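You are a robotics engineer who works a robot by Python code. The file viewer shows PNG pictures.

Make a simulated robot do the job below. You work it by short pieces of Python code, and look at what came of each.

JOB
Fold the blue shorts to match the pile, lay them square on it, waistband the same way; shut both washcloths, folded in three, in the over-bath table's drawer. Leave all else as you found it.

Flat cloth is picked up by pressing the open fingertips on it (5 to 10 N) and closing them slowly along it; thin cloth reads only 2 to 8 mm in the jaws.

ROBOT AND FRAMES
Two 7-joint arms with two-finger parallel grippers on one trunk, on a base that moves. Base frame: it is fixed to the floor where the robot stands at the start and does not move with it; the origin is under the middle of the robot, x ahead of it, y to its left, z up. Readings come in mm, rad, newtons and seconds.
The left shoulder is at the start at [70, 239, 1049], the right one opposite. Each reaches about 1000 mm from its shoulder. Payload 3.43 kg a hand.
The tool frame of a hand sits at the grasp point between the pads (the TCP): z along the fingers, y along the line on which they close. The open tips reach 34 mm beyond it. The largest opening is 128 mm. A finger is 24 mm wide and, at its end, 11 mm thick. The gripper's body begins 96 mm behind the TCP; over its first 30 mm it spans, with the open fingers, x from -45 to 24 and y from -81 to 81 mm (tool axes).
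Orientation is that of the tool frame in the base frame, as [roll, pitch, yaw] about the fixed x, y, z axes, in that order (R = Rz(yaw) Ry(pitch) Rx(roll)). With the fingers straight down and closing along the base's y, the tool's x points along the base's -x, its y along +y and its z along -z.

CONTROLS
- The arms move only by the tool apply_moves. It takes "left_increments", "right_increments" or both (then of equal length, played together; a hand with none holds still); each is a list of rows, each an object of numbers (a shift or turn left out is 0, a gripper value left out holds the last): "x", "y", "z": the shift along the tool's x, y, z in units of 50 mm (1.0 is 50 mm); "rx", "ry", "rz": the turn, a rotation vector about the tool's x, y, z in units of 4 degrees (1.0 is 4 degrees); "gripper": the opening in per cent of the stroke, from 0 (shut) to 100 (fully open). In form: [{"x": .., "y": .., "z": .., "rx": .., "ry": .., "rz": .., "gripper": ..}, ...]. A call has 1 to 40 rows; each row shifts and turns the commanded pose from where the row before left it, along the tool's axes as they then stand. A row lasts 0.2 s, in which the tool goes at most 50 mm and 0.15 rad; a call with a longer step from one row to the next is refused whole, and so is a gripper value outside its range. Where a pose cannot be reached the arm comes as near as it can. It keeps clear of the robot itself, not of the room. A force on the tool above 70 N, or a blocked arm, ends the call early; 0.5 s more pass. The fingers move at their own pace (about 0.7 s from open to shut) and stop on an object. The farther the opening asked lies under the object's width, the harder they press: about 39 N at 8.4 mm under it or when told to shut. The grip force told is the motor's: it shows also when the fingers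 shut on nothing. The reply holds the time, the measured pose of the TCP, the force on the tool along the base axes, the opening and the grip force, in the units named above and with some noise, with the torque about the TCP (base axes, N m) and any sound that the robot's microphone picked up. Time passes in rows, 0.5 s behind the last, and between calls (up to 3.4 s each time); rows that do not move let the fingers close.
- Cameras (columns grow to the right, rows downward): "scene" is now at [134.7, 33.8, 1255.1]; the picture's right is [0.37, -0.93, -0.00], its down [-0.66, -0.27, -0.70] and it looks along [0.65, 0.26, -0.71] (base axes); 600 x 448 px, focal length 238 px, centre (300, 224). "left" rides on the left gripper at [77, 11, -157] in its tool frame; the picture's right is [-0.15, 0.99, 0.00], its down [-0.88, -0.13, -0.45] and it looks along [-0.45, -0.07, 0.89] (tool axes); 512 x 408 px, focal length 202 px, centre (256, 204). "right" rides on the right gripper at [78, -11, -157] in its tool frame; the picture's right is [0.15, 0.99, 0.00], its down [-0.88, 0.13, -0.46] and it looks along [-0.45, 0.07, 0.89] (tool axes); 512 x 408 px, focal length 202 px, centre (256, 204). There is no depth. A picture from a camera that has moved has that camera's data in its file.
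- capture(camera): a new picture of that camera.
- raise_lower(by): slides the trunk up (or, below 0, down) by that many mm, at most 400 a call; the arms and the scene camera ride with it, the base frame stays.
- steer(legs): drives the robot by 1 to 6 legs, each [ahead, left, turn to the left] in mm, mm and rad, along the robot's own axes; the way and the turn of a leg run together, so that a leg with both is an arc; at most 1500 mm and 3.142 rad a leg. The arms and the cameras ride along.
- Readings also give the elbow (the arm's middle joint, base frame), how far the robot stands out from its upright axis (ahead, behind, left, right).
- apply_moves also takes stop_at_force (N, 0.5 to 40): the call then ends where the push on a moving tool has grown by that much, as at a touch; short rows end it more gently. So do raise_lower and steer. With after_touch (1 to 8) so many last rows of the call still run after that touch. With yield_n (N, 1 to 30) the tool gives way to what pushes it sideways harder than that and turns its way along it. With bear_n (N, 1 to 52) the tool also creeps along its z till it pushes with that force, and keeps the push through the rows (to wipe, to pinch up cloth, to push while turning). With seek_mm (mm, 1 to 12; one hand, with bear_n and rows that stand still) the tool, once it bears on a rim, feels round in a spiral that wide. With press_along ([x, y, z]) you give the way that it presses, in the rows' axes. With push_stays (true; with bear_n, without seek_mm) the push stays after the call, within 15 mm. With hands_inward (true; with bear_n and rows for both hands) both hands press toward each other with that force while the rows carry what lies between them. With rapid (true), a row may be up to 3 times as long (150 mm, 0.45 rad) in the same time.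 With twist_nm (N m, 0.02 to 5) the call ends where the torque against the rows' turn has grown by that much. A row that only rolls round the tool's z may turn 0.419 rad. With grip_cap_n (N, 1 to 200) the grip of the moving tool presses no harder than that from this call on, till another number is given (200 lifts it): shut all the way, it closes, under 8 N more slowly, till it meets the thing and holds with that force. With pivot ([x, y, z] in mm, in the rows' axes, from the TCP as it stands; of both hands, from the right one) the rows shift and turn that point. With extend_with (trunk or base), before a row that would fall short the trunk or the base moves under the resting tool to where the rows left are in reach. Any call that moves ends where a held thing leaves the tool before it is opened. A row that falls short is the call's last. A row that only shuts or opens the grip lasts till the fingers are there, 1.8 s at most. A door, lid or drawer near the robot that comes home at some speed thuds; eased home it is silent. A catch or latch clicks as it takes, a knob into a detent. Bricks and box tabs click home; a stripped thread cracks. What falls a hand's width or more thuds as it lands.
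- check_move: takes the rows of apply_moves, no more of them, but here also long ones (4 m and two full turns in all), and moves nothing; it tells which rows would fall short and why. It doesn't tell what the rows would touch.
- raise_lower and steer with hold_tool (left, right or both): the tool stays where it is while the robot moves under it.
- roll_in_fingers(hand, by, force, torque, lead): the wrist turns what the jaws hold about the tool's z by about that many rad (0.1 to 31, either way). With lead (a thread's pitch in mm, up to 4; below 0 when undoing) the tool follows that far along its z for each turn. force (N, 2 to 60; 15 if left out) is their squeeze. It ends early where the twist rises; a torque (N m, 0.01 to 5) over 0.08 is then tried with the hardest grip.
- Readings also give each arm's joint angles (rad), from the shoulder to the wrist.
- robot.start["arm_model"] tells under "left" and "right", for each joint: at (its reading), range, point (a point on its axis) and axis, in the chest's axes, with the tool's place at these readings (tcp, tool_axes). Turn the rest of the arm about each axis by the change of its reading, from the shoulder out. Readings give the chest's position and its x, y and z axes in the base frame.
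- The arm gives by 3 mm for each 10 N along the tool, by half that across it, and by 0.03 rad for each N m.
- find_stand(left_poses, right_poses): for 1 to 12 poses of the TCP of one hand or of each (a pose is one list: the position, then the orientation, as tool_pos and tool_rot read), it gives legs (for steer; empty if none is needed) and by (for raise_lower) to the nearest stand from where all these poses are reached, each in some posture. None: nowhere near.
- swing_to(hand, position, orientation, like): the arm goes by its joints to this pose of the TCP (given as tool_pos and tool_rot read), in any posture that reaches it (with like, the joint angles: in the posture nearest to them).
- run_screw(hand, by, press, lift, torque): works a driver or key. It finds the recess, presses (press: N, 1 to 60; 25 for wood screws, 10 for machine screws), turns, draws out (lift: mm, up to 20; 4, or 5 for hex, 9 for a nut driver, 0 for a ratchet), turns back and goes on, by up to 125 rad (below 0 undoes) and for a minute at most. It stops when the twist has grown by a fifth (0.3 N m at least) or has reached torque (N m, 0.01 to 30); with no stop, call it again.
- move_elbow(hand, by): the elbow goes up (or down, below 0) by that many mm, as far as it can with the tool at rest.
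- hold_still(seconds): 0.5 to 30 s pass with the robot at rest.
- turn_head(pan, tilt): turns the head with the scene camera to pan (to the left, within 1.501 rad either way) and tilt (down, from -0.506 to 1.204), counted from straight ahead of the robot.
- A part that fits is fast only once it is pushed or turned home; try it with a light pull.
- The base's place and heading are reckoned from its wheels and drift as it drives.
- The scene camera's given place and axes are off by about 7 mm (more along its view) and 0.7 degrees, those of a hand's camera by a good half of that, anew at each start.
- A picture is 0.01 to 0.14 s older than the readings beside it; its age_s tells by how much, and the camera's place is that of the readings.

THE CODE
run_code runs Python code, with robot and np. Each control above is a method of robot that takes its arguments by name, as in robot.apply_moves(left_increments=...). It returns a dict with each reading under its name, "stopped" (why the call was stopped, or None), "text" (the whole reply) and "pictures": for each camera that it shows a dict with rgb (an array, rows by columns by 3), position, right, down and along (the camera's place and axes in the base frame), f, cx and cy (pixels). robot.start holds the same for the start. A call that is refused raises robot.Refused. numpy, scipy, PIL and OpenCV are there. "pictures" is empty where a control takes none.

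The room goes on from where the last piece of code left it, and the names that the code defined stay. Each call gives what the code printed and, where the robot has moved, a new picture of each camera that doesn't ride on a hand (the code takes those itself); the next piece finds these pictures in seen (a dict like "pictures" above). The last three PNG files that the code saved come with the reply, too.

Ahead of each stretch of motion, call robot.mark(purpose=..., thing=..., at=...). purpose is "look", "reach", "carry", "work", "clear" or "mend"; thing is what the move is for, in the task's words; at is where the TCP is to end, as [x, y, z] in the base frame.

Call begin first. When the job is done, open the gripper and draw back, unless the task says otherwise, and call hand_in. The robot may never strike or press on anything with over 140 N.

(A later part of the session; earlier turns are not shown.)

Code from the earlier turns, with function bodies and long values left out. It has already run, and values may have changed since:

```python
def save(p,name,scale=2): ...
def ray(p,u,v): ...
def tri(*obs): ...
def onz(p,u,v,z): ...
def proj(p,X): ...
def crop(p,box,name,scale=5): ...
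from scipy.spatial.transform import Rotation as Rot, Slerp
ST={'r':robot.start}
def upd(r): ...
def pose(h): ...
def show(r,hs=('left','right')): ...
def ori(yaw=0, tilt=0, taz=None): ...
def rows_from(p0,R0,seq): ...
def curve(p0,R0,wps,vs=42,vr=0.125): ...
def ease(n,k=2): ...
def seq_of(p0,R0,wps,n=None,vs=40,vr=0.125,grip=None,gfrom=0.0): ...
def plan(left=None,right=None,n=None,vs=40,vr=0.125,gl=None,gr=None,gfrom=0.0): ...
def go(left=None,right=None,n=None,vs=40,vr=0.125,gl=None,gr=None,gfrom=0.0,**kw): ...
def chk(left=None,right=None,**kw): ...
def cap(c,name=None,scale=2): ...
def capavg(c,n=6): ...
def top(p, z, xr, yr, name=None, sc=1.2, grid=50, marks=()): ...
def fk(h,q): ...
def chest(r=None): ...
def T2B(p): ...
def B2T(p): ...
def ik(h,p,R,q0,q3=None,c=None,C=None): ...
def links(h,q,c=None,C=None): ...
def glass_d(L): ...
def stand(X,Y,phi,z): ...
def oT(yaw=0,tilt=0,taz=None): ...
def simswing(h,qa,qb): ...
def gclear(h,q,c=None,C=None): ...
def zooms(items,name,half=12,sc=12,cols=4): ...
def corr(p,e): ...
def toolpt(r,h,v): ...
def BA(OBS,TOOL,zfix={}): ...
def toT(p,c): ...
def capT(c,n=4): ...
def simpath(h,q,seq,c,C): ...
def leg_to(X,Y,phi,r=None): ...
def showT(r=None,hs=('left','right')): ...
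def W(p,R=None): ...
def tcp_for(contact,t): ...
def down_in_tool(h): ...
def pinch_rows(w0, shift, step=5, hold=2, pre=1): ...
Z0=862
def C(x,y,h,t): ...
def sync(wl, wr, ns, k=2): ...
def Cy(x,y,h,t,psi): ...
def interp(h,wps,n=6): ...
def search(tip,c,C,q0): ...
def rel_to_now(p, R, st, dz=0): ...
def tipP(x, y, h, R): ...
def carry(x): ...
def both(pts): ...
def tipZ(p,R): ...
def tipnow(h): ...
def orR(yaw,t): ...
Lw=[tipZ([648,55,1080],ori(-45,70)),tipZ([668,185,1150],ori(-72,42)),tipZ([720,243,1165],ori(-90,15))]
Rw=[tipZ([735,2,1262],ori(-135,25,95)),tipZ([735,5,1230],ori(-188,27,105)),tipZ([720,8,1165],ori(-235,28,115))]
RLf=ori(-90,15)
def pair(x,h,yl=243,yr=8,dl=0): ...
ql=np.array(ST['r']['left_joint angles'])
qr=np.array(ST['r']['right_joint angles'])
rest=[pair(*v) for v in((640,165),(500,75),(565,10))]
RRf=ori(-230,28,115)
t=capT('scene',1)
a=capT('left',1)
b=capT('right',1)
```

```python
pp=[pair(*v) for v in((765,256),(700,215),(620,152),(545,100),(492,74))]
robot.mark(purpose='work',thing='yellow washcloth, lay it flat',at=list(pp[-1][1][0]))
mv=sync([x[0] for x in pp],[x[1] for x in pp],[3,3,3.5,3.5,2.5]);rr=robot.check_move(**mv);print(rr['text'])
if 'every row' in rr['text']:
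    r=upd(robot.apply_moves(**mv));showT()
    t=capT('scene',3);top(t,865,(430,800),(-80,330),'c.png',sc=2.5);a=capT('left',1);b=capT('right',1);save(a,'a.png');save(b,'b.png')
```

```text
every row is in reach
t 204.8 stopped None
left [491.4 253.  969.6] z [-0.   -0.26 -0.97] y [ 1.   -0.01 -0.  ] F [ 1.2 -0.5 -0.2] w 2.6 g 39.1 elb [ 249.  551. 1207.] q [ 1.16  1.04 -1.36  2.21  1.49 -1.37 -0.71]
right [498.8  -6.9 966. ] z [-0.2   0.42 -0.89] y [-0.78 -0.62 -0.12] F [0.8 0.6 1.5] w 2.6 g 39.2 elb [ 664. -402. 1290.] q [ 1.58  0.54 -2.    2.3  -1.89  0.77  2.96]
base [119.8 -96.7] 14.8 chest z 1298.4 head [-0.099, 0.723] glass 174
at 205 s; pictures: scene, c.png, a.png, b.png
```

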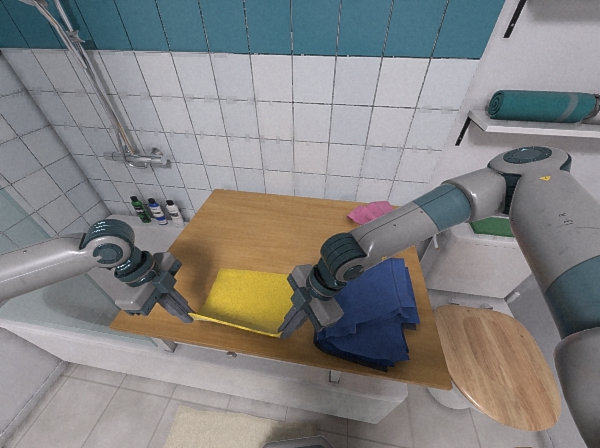

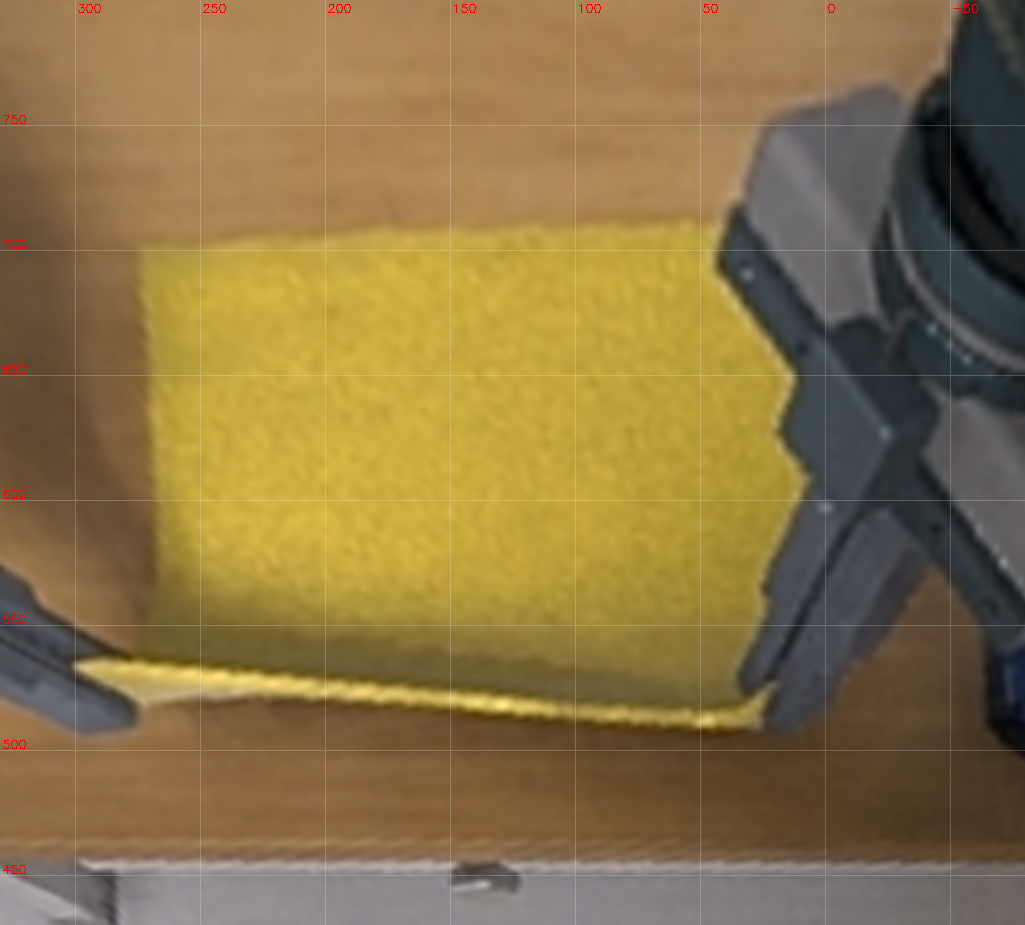

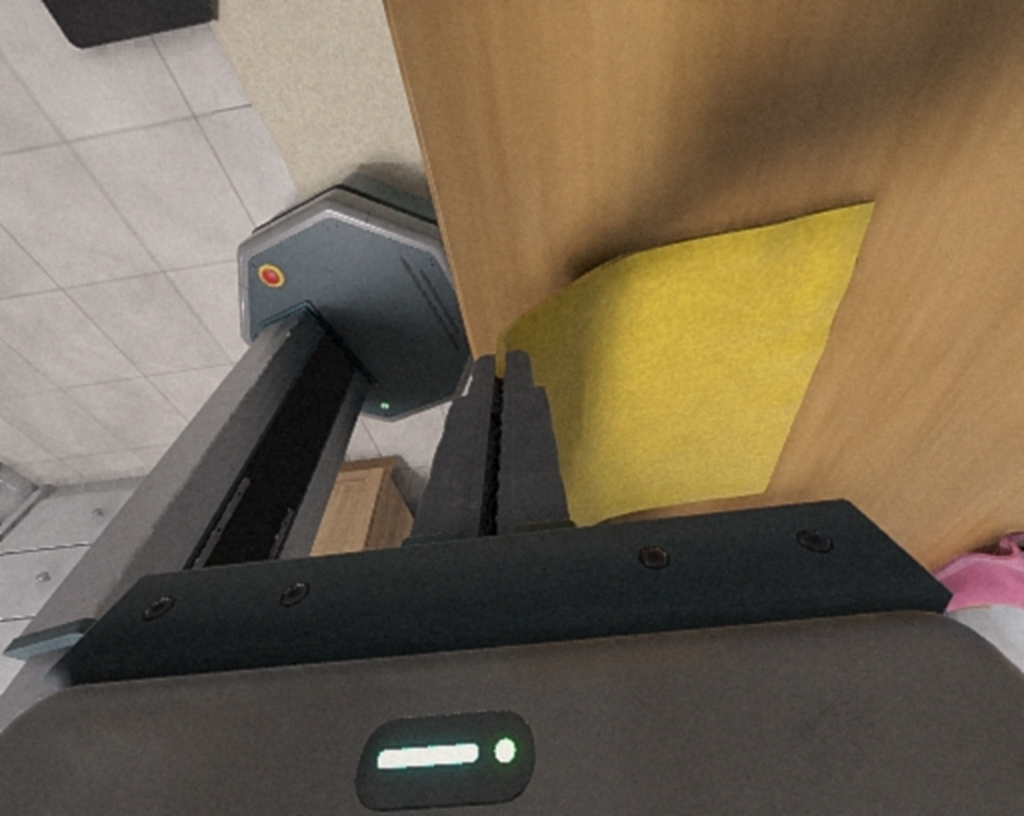

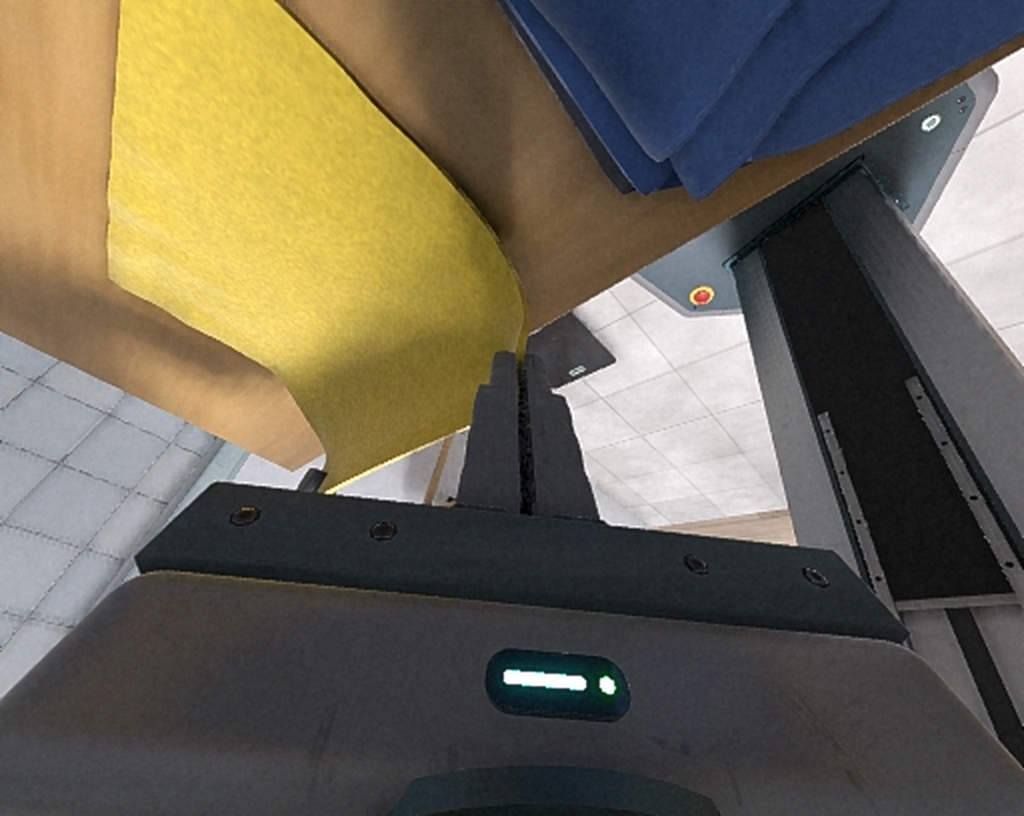

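```python
def pitch(R,deg): return Rot.from_euler('y',deg,degrees=True)*R   # deg>0: fingers point toward the robot
def pair2(xl,xr,h,yl,yr,pt): return tipZ([xl,yl,Z0+h],pitch(RLf,pt)),tipZ([xr,yr,Z0+h],pitch(RRf,pt*0.6))
print(pitch(RLf,25).apply([0,0,1]),pitch(RRf,15).apply([0,0,1]))
pp=[pair2(518,528,72,249,14,8),pair2(553,570,48,254,20,18),pair2(574,594,20,256,22,25)]
robot.mark(purpose='work',thing='yellow washcloth, fold the near third over',at=list(pp[-1][1][0]))
mv=sync([x[0] for x in pp],[x[1] for x in pp],[2,2.5,2.5]);rr=robot.check_move(**mv);print(rr['text'])
if 'every row' in rr['text']:
    r=upd(robot.apply_moves(**mv));showT()
    t=capT('scene',3);top(t,868,(430,800),(-80,330),'c.png',sc=2.5);a=capT('left',1);b=capT('right',1);save(a,'a.png');save(b,'b.png')
```

```text
[-0.40821789 -0.25881905 -0.8754261 ] [-0.42017035  0.42548573 -0.80151031]
every row is in reach
t 207.1 stopped None
left [587.6 263.6 912.3] z [-0.41 -0.26 -0.88] y [ 0.91 -0.   -0.42] F [ 1.3 -0.4  1.1] w 2.6 g 38.9 elb [ 380.  472. 1175.] q [ 1.2   0.68 -1.45  1.5   1.74 -1.66 -0.96]
right [608.5   6.7 908.5] z [-0.42  0.43 -0.8 ] y [-0.78 -0.61  0.08] F [0.3 0.6 1.2] w 2.6 g 38.7 elb [ 658. -405. 1230.] q [ 1.42  0.55 -1.9   1.76 -1.17  0.83  2.12]
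base [119.8 -96.7] 14.8 chest z 1297.4 head [-0.099, 0.723] glass 108
at 207 s; pictures: scene, c.png, a.png, b.png
```

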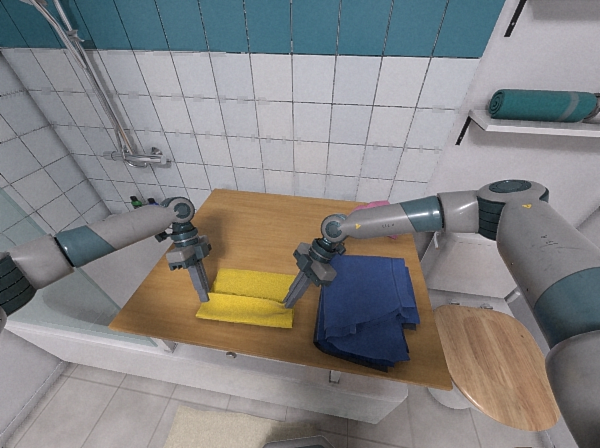

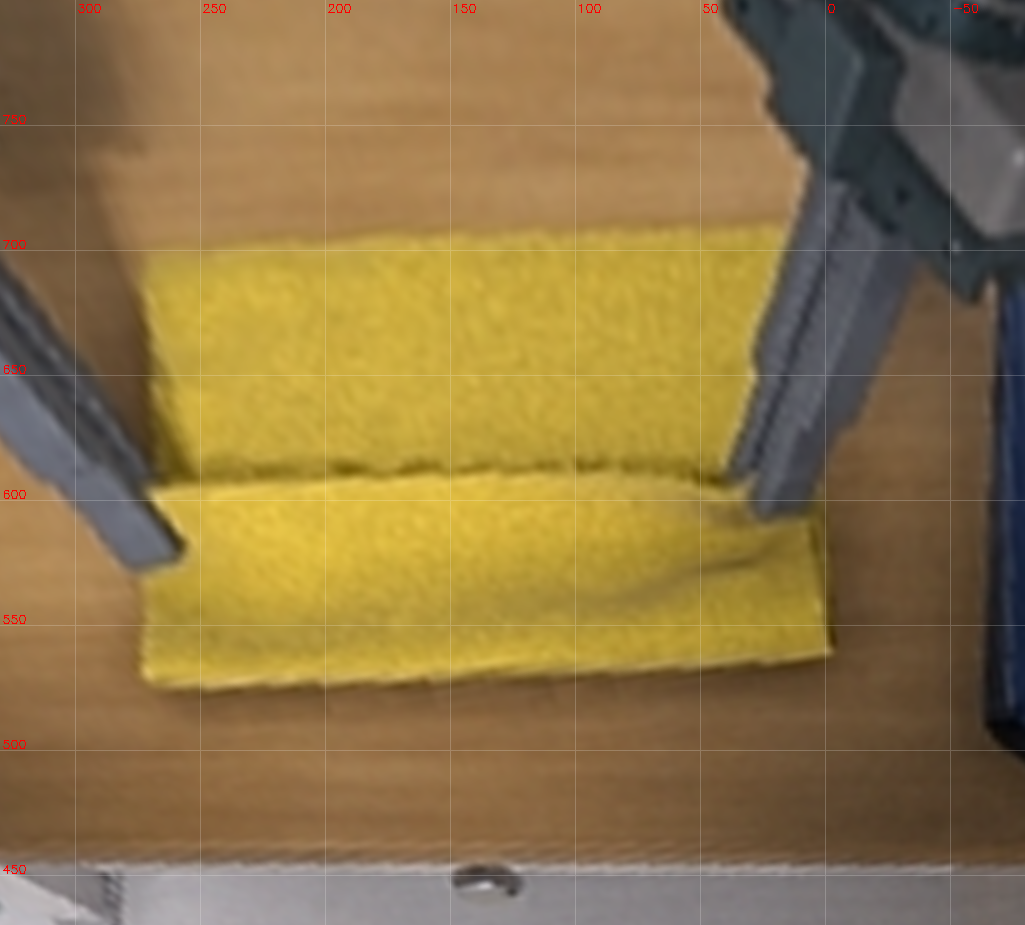

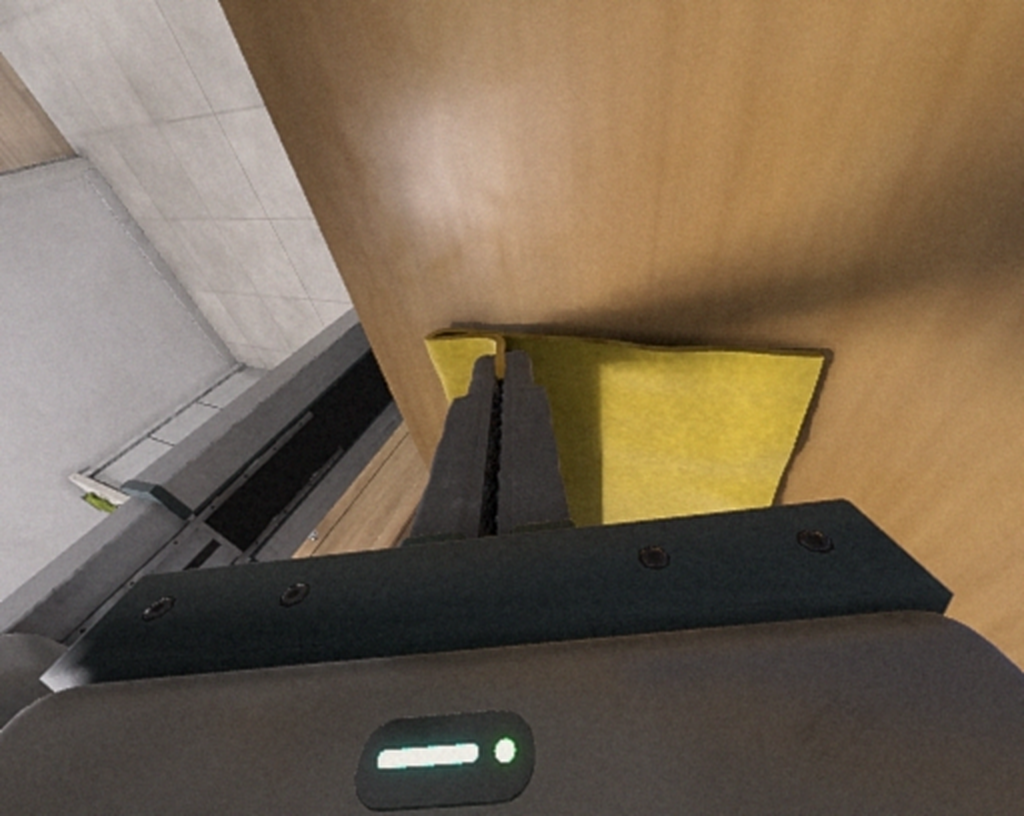

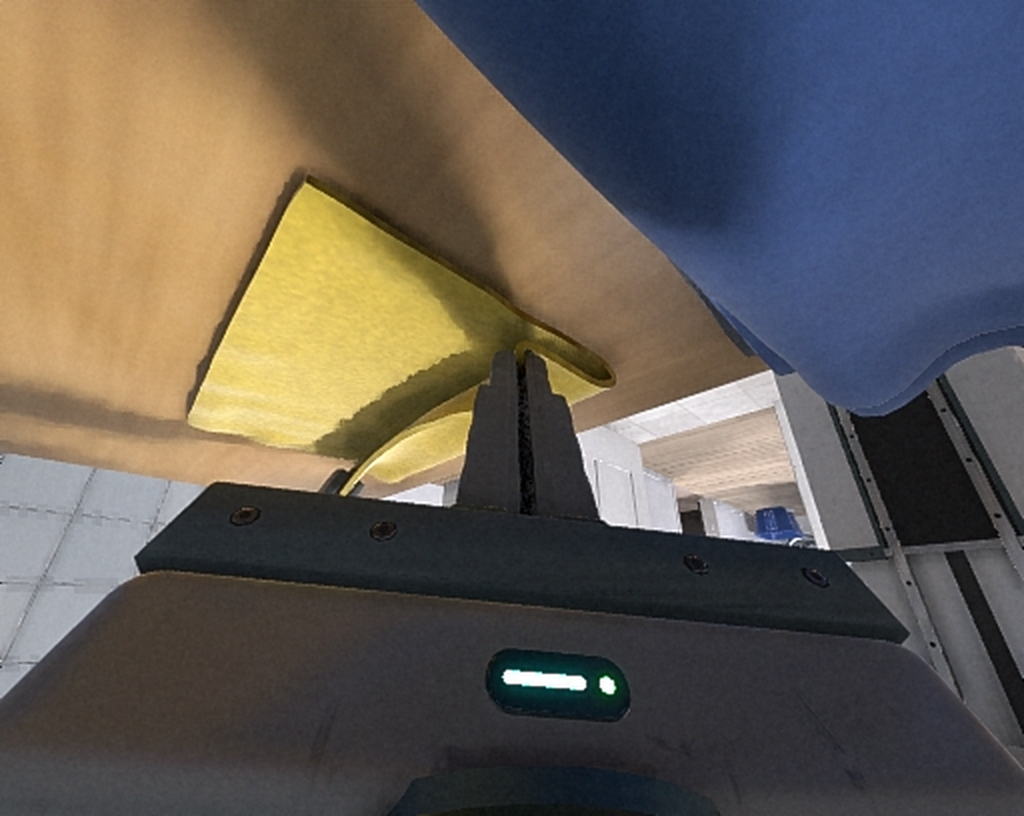

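```python
Rq=pitch(ori(-90,0),2)
Lw=[tipZ([592,264,Z0+50],pitch(RLf,22)),tipZ([640,255,Z0+85],pitch(ori(-90,6),10)),tipZ([680,246,Z0+70],Rq)]
Rw=[tipZ([612,14,Z0+52],pitch(RRf,13)),tipZ([650,25,Z0+105],ori(-175,12,120)),tipZ([692,40,Z0+70],Rq)]
robot.mark(purpose='reach',thing='yellow washcloth, far edge',at=list(Rw[-1][0]))
mv=sync(Lw,Rw,[2,8,11.5])
for k in mv: mv[k]=[{'gripper':20/1.28},{}]+mv[k];mv[k][10]['gripper']=40/1.28
rr=robot.check_move(**mv);print(rr['text'])
if 'every row' in rr['text']:
    r=upd(robot.apply_moves(**mv));showT()
    t=capT('scene',3);top(t,866,(430,800),(-80,330),'c.png',sc=2.5);a=capT('left',3);b=capT('right',3);top(a,865,(480,760),(140,320),'a.png',sc=3,grid=20);top(b,865,(480,760),(-40,140),'b.png',sc=3,grid=20)
```

```text
every row is in reach
t 213.4 stopped None
left [681.6 246.9 965.9] z [-0.04 -0.   -1.  ] y [ 1.    0.   -0.04] F [0.4 1.  0.3] w 39.6 g 0.0 elb [ 418.  454. 1222.] q [ 1.36  0.6  -1.49  1.62  1.42 -1.56 -0.81]
right [693.7  40.  965.6] z [-0.04  0.   -1.  ] y [ 1.    0.   -0.04] F [-0.5  0.2  1.4] w 39.6 g 0.1 elb [ 672. -284. 1306.] q [ 1.62  0.26 -1.89  1.61 -1.5   1.26  0.01]
base [119.8 -96.7] 14.8 chest z 1297.2 head [-0.099, 0.723] glass 118
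at 213 s; pictures: scene, c.png, a.png, b.png
```

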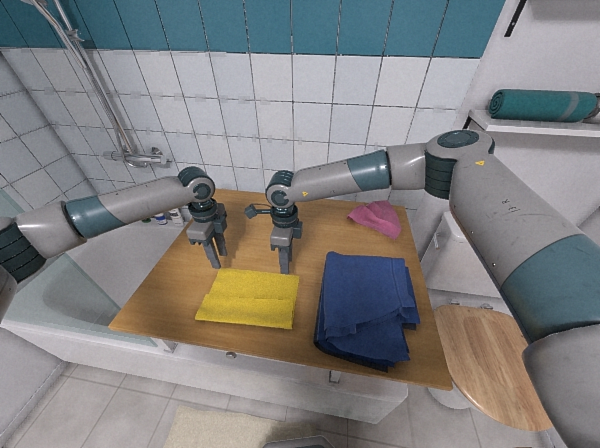

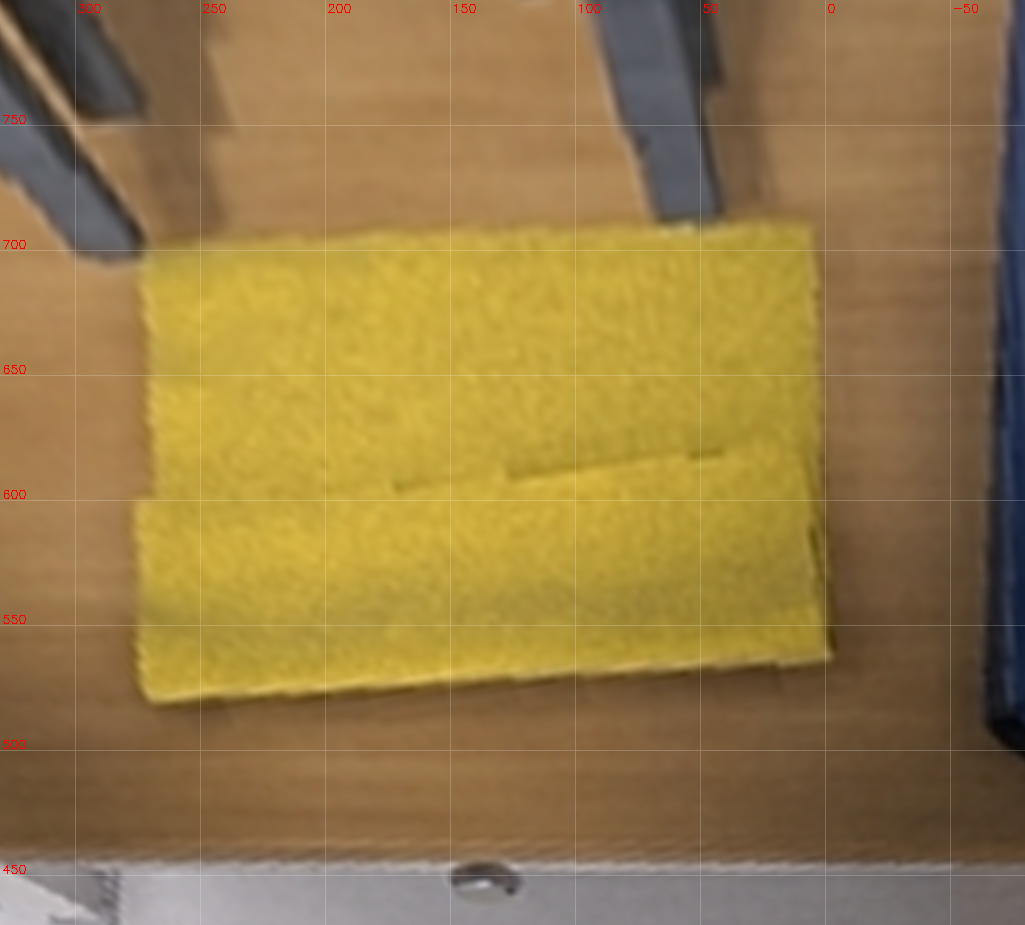

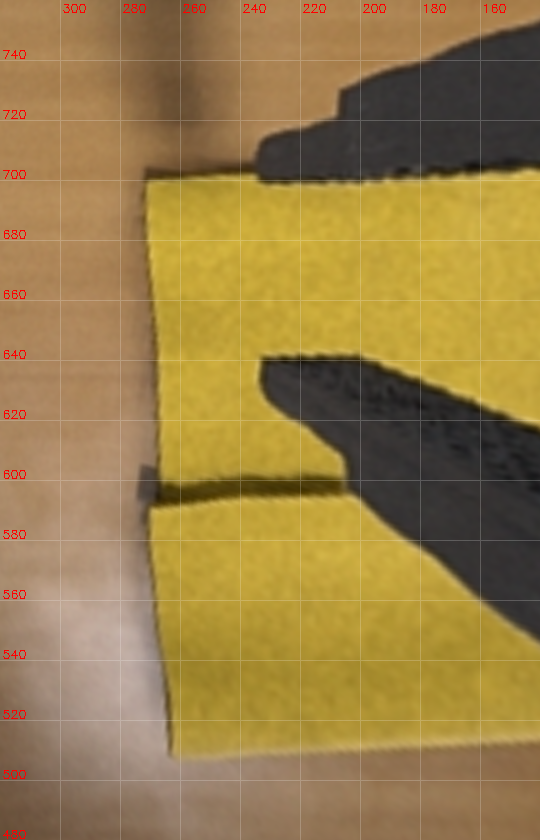

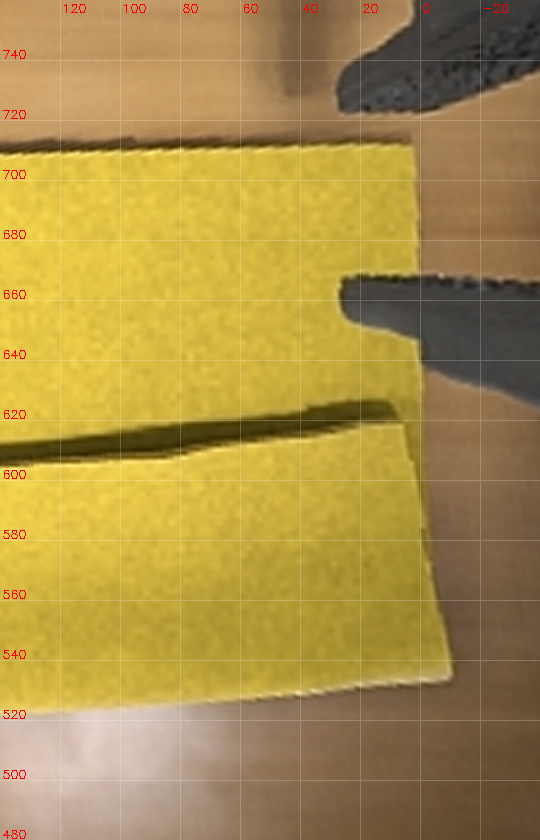

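```python
Lw=[tipZ([686,246,Z0+12],Rq)];Rw=[tipZ([696.5,41,Z0+12],Rq)]
robot.mark(purpose='reach',thing='yellow washcloth, far edge',at=list(Rw[-1][0]))
r=go(left=Lw,right=Rw,vs=25)
r=upd(robot.apply_moves(left_increments=[{}]*7,right_increments=[{}]*7,bear_n=7,press_along=down_in_tool('right'),push_stays=True));showT()
if min(r['left_wrist_force'][2],r['right_wrist_force'][2])>3:
    robot.mark(purpose='work',thing='yellow washcloth, pinch the far edge',at=list(tipZ([680,41,Z0],Rq)[0]))
    r=upd(robot.apply_moves(left_increments=pinch_rows(40,-17,hold=3),right_increments=pinch_rows(40,-17,hold=3),bear_n=7,press_along=down_in_tool('right')));showT()
    a=capT('left',2);b=capT('right',2);save(a,'a.png');save(b,'b.png')
```

```text
t 217.1 stopped None
left [687.9 246.  896.4] z [-0.03 -0.   -1.  ] y [ 1.   -0.   -0.03] F [1.6 0.  7. ] w 39.6 g 0.1 elb [ 420.  440. 1184.] q [ 1.26  0.57 -1.52  1.54  1.33 -1.47 -0.86]
right [697.6  41.7 896.1] z [-0.03  0.   -1.  ] y [ 1.    0.   -0.03] F [ 0.2 -0.2  6.6] w 39.6 g 0.1 elb [ 670. -273. 1260.] q [ 1.51  0.24 -1.93  1.53 -1.58  1.19 -0.01]
base [119.8 -96.7] 14.8 chest z 1297.5 head [-0.099, 0.723] glass 128
t 219.7 stopped None
left [671.8 245.7 897.1] z [-0.03  0.   -1.  ] y [ 1.   -0.   -0.03] F [ 3.2 -0.3  6.8] w 4.8 g 39.1 elb [ 410.  449. 1183.] q [ 1.25  0.6  -1.52  1.6   1.32 -1.48 -0.82]
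right [681.9  41.8 896.6] z [-0.03 -0.   -1.  ] y [ 1.   -0.   -0.03] F [ 1.9 -0.2  6.6] w 4.3 g 38.8 elb [ 670. -273. 1262.] q [ 1.51  0.24 -1.94  1.58 -1.6   1.19  0.04]
base [119.8 -96.7] 14.8 chest z 1297.2 head [-0.099, 0.723] glass 127
at 220 s; pictures: scene, a.png, b.png
```

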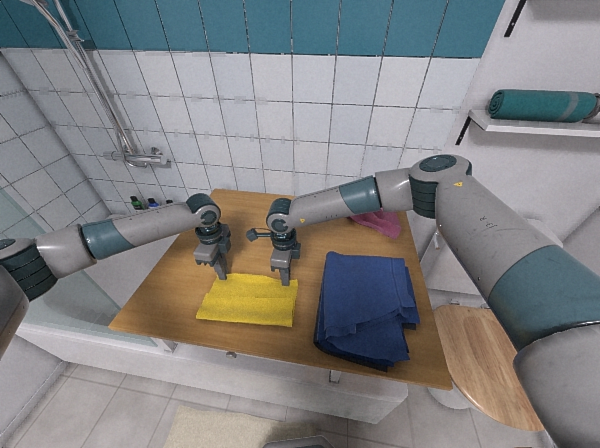

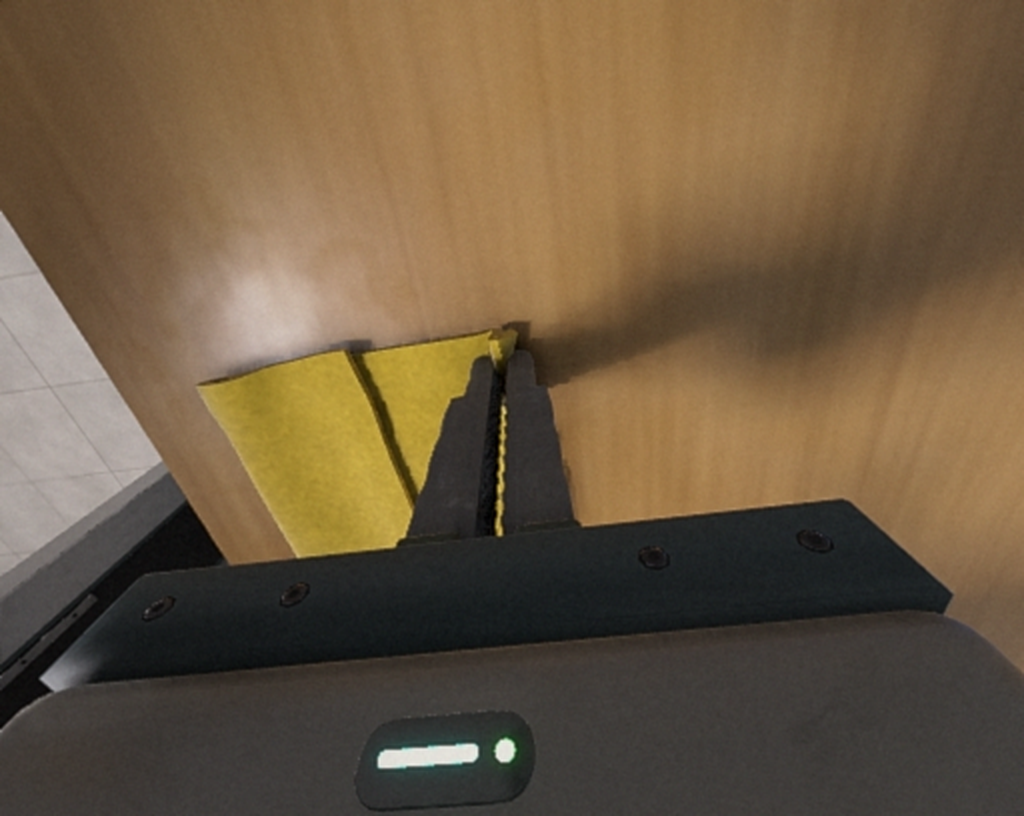

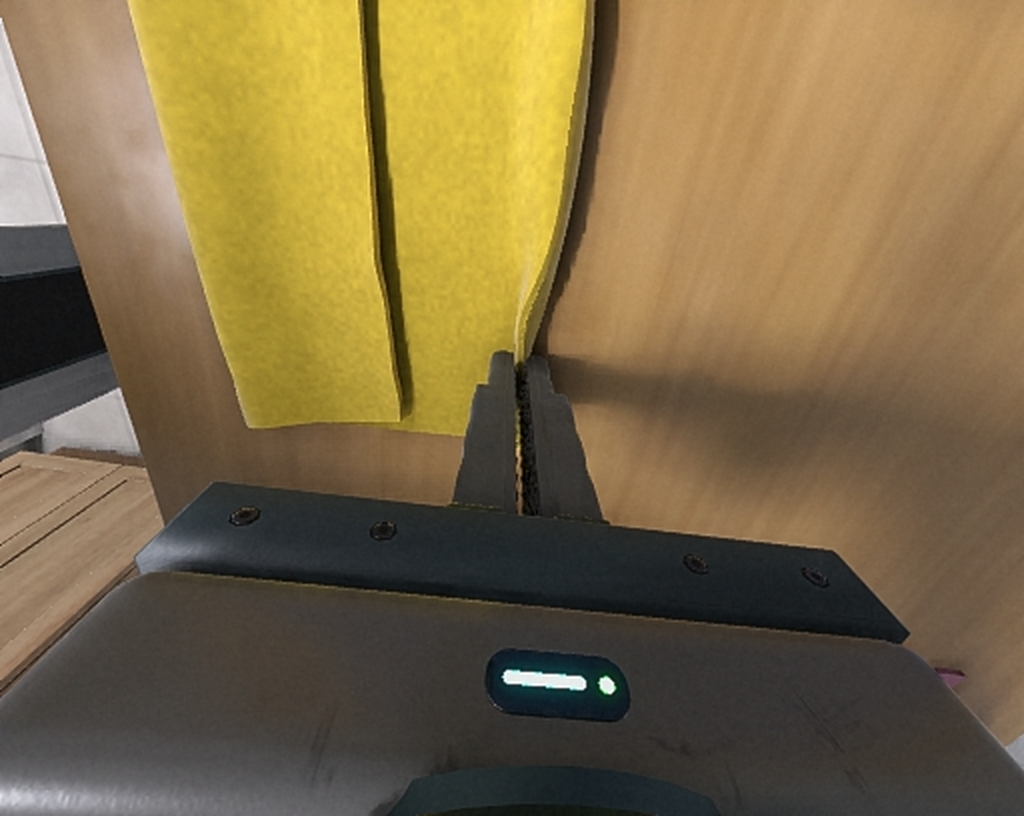

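```python
def Rp(pt): return pitch(ori(-90,0),pt)
prof=[(656,35,-8),(616,56,-24),(582,48,-36),(564,28,-40)]
Lw=[tipZ([x,246-(671-x)*0.04,Z0+h],Rp(p)) for x,h,p in prof];Rw=[tipZ([x+11+(671-x)*0.05,41.5-(671-x)*0.04,Z0+h],Rp(p)) for x,h,p in prof]
robot.mark(purpose='work',thing='yellow washcloth, fold the far third over',at=list(Rw[-1][0]))
mv=sync(Lw,Rw,[2.5,3,2.5,2]);rr=robot.check_move(**mv);print(rr['text'])
if 'every row' in rr['text']:
    r=upd(robot.apply_moves(**mv));showT()
    t=capT('scene',3);top(t,872,(430,800),(-80,330),'c.png',sc=2.5);a=capT('left',2);b=capT('right',2);save(a,'a.png');save(b,'b.png')
```

```text
every row is in reach
t 222.8 stopped None
left [540.6 242.2 913. ] z [ 0.64  0.   -0.77] y [0.77 0.   0.64] F [ 2.2  1.3 -0.4] w 4.3 g 38.8 elb [ 232.  537. 1143.] q [ 0.92  1.01 -1.54  2.41  0.27 -1.26 -0.26]
right [556.7  37.4 913. ] z [ 0.64  0.   -0.77] y [ 0.77 -0.    0.64] F [-0.5  0.2  0.4] w 4.1 g 39.7 elb [ 636. -141. 1264.] q [ 1.53 -0.09 -2.19  2.14 -2.31  1.7   1.1 ]
base [119.8 -96.7] 14.8 chest z 1298.1 head [-0.099, 0.723] glass 252
at 223 s; pictures: scene, c.png, a.png, b.png
```

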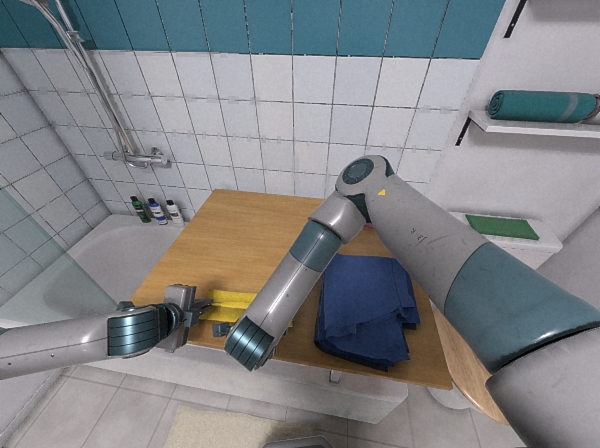

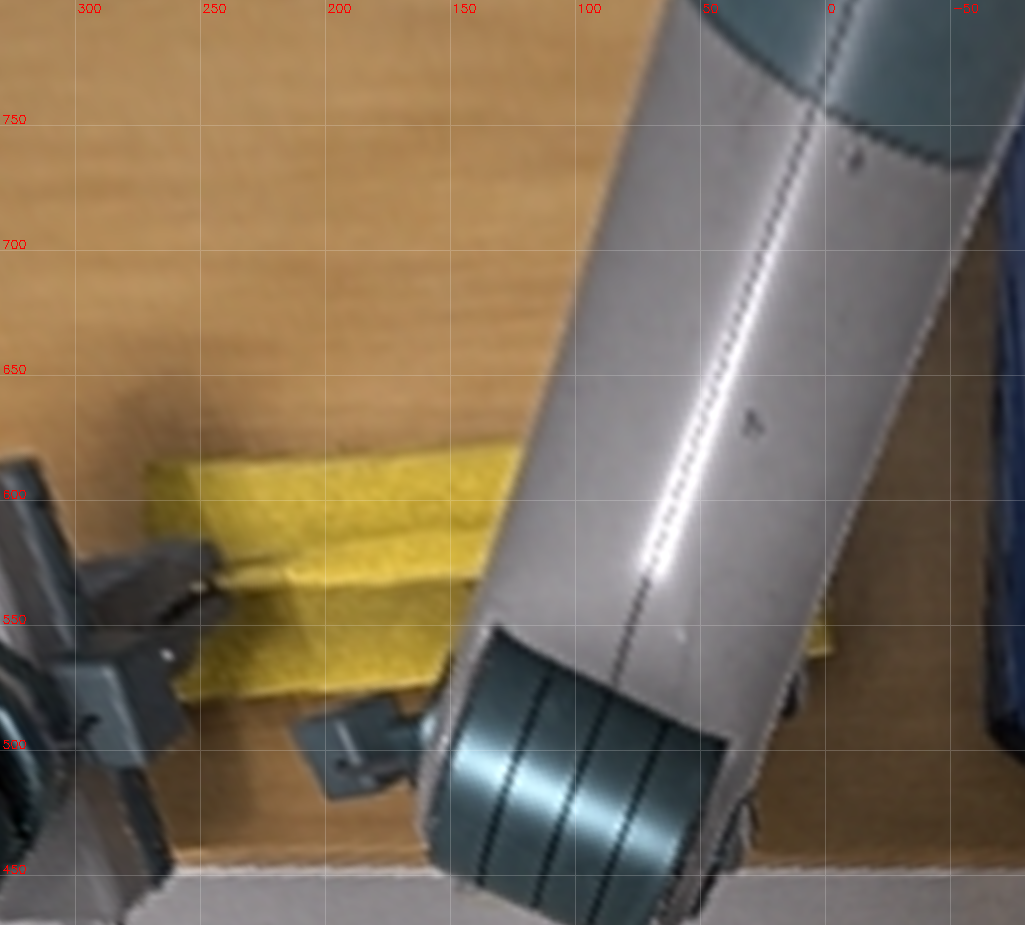

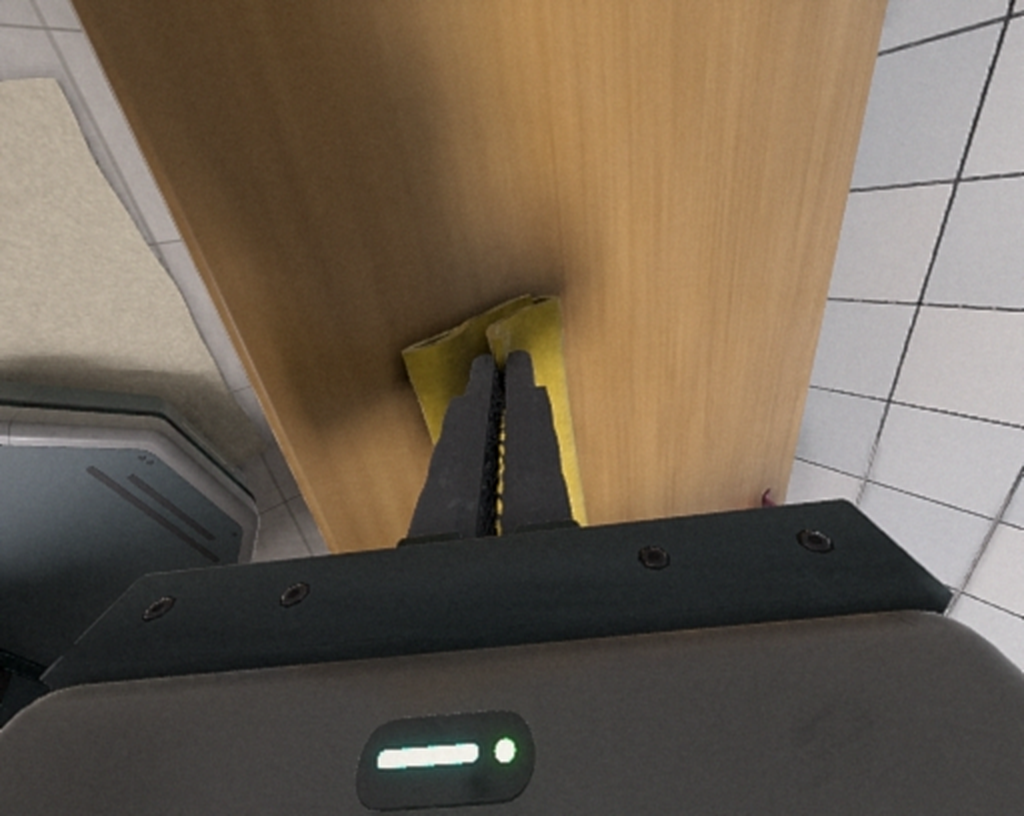

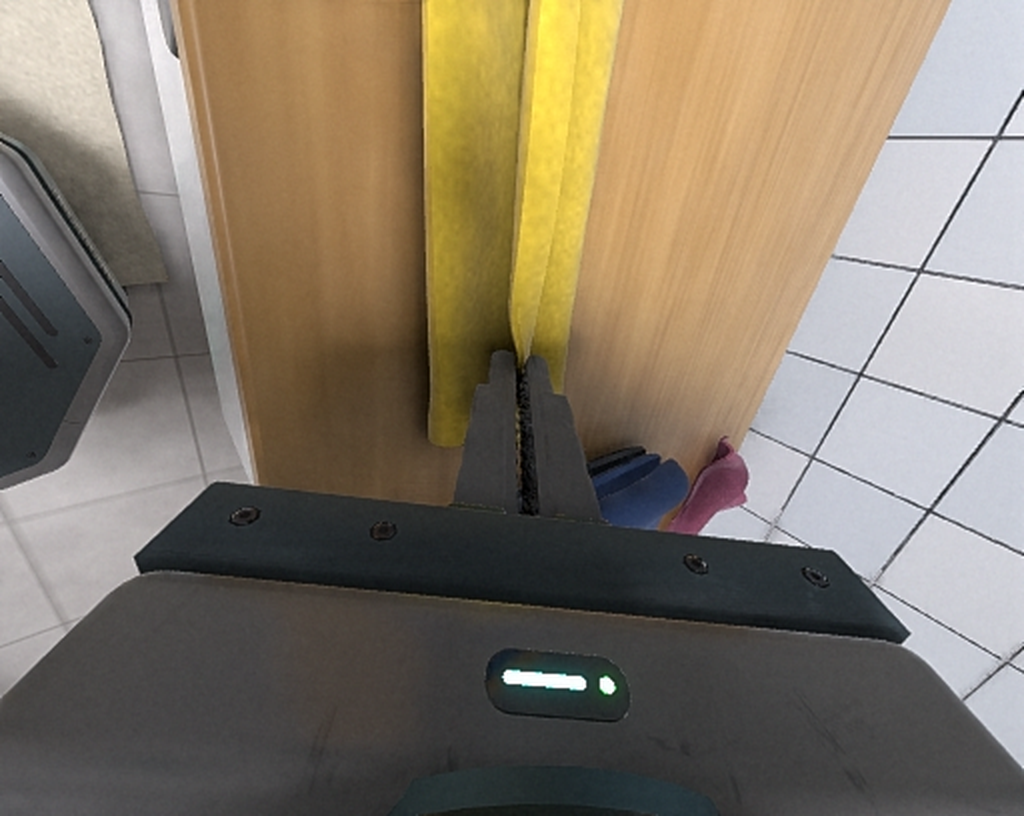

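```python
import inspect
showT()
ps=capT('scene',3); pl=capT('left',2); pr=capT('right',2)
save(ps['rgb'],'s.png') if False else None
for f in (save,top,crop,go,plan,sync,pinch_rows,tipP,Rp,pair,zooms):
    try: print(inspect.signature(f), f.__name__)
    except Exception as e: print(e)
```

```text
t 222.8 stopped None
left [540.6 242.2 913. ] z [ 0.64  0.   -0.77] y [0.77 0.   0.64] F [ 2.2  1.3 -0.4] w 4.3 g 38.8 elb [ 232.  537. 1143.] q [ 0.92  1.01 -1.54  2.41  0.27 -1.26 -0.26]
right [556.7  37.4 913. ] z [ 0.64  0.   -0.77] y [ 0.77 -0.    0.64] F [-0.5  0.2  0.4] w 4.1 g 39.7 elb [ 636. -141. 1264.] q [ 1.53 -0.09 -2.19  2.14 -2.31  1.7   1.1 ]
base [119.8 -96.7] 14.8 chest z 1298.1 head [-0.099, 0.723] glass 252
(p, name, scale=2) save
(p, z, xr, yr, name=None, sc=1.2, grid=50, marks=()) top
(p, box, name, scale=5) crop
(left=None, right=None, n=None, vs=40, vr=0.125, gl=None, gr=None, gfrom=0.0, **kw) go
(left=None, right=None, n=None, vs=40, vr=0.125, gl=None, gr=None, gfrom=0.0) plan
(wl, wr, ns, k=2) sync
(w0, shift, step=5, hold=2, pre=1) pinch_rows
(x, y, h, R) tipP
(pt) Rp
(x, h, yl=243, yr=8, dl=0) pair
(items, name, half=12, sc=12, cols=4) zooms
at 223 s; pictures: none, as the robot has not moved
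```

```python
save(ps,'s.png',2); save(pl,'l.png',2); save(pr,'r.png',2)
```

```text
at 223 s; pictures: s.png, l.png, r.png
```

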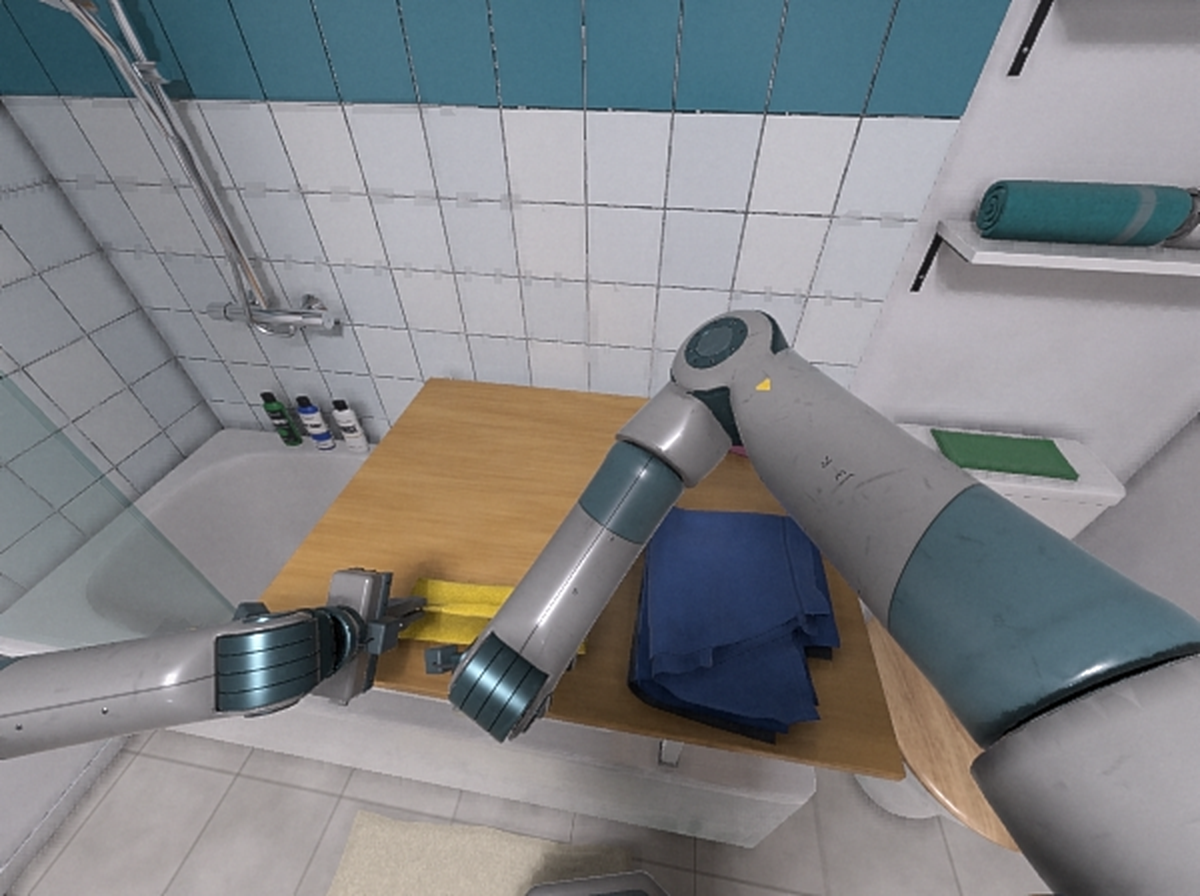

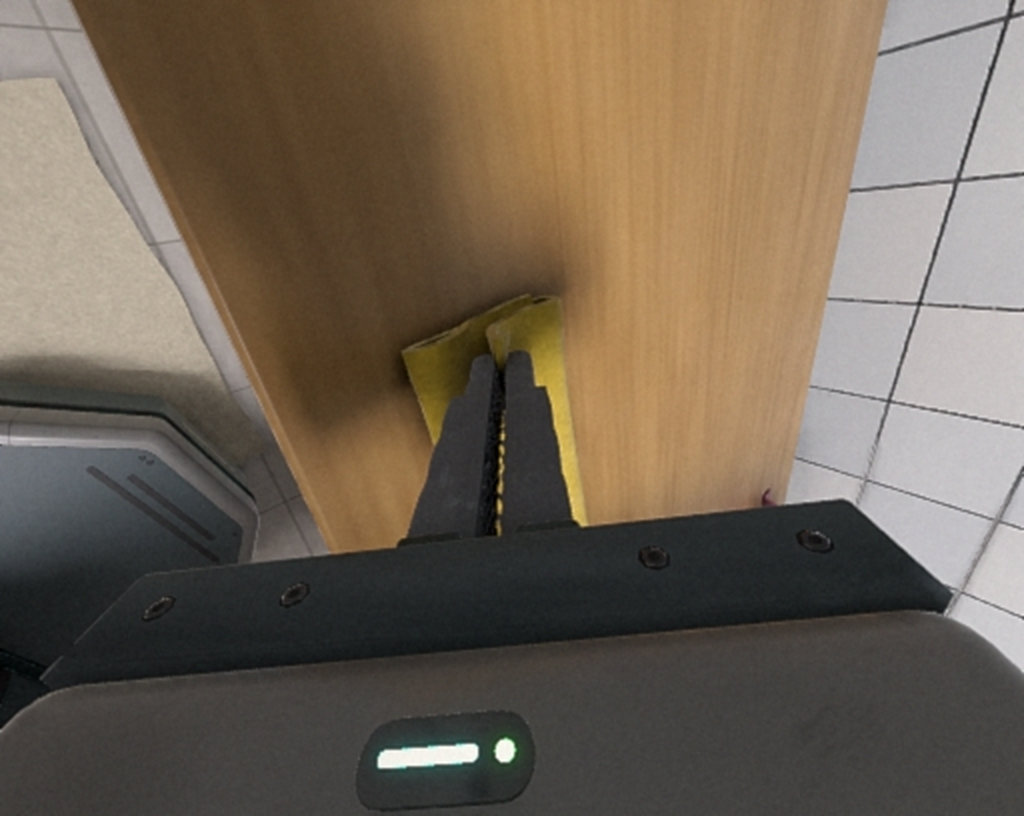

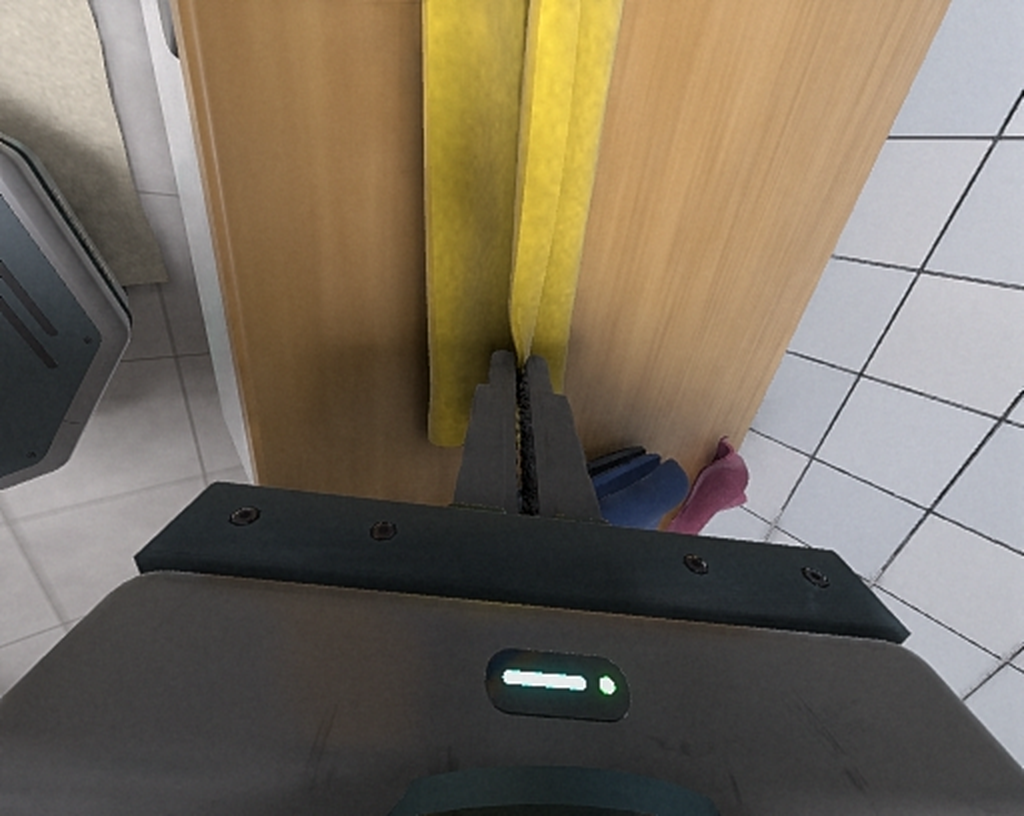

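```python
crop(pl,(190,130,300,220),'l.png',9); crop(pr,(200,60,320,240),'r.png',6); crop(ps,(170,270,310,350),'s.png',8)
```

```text
at 223 s; pictures: l.png, r.png, s.png
```

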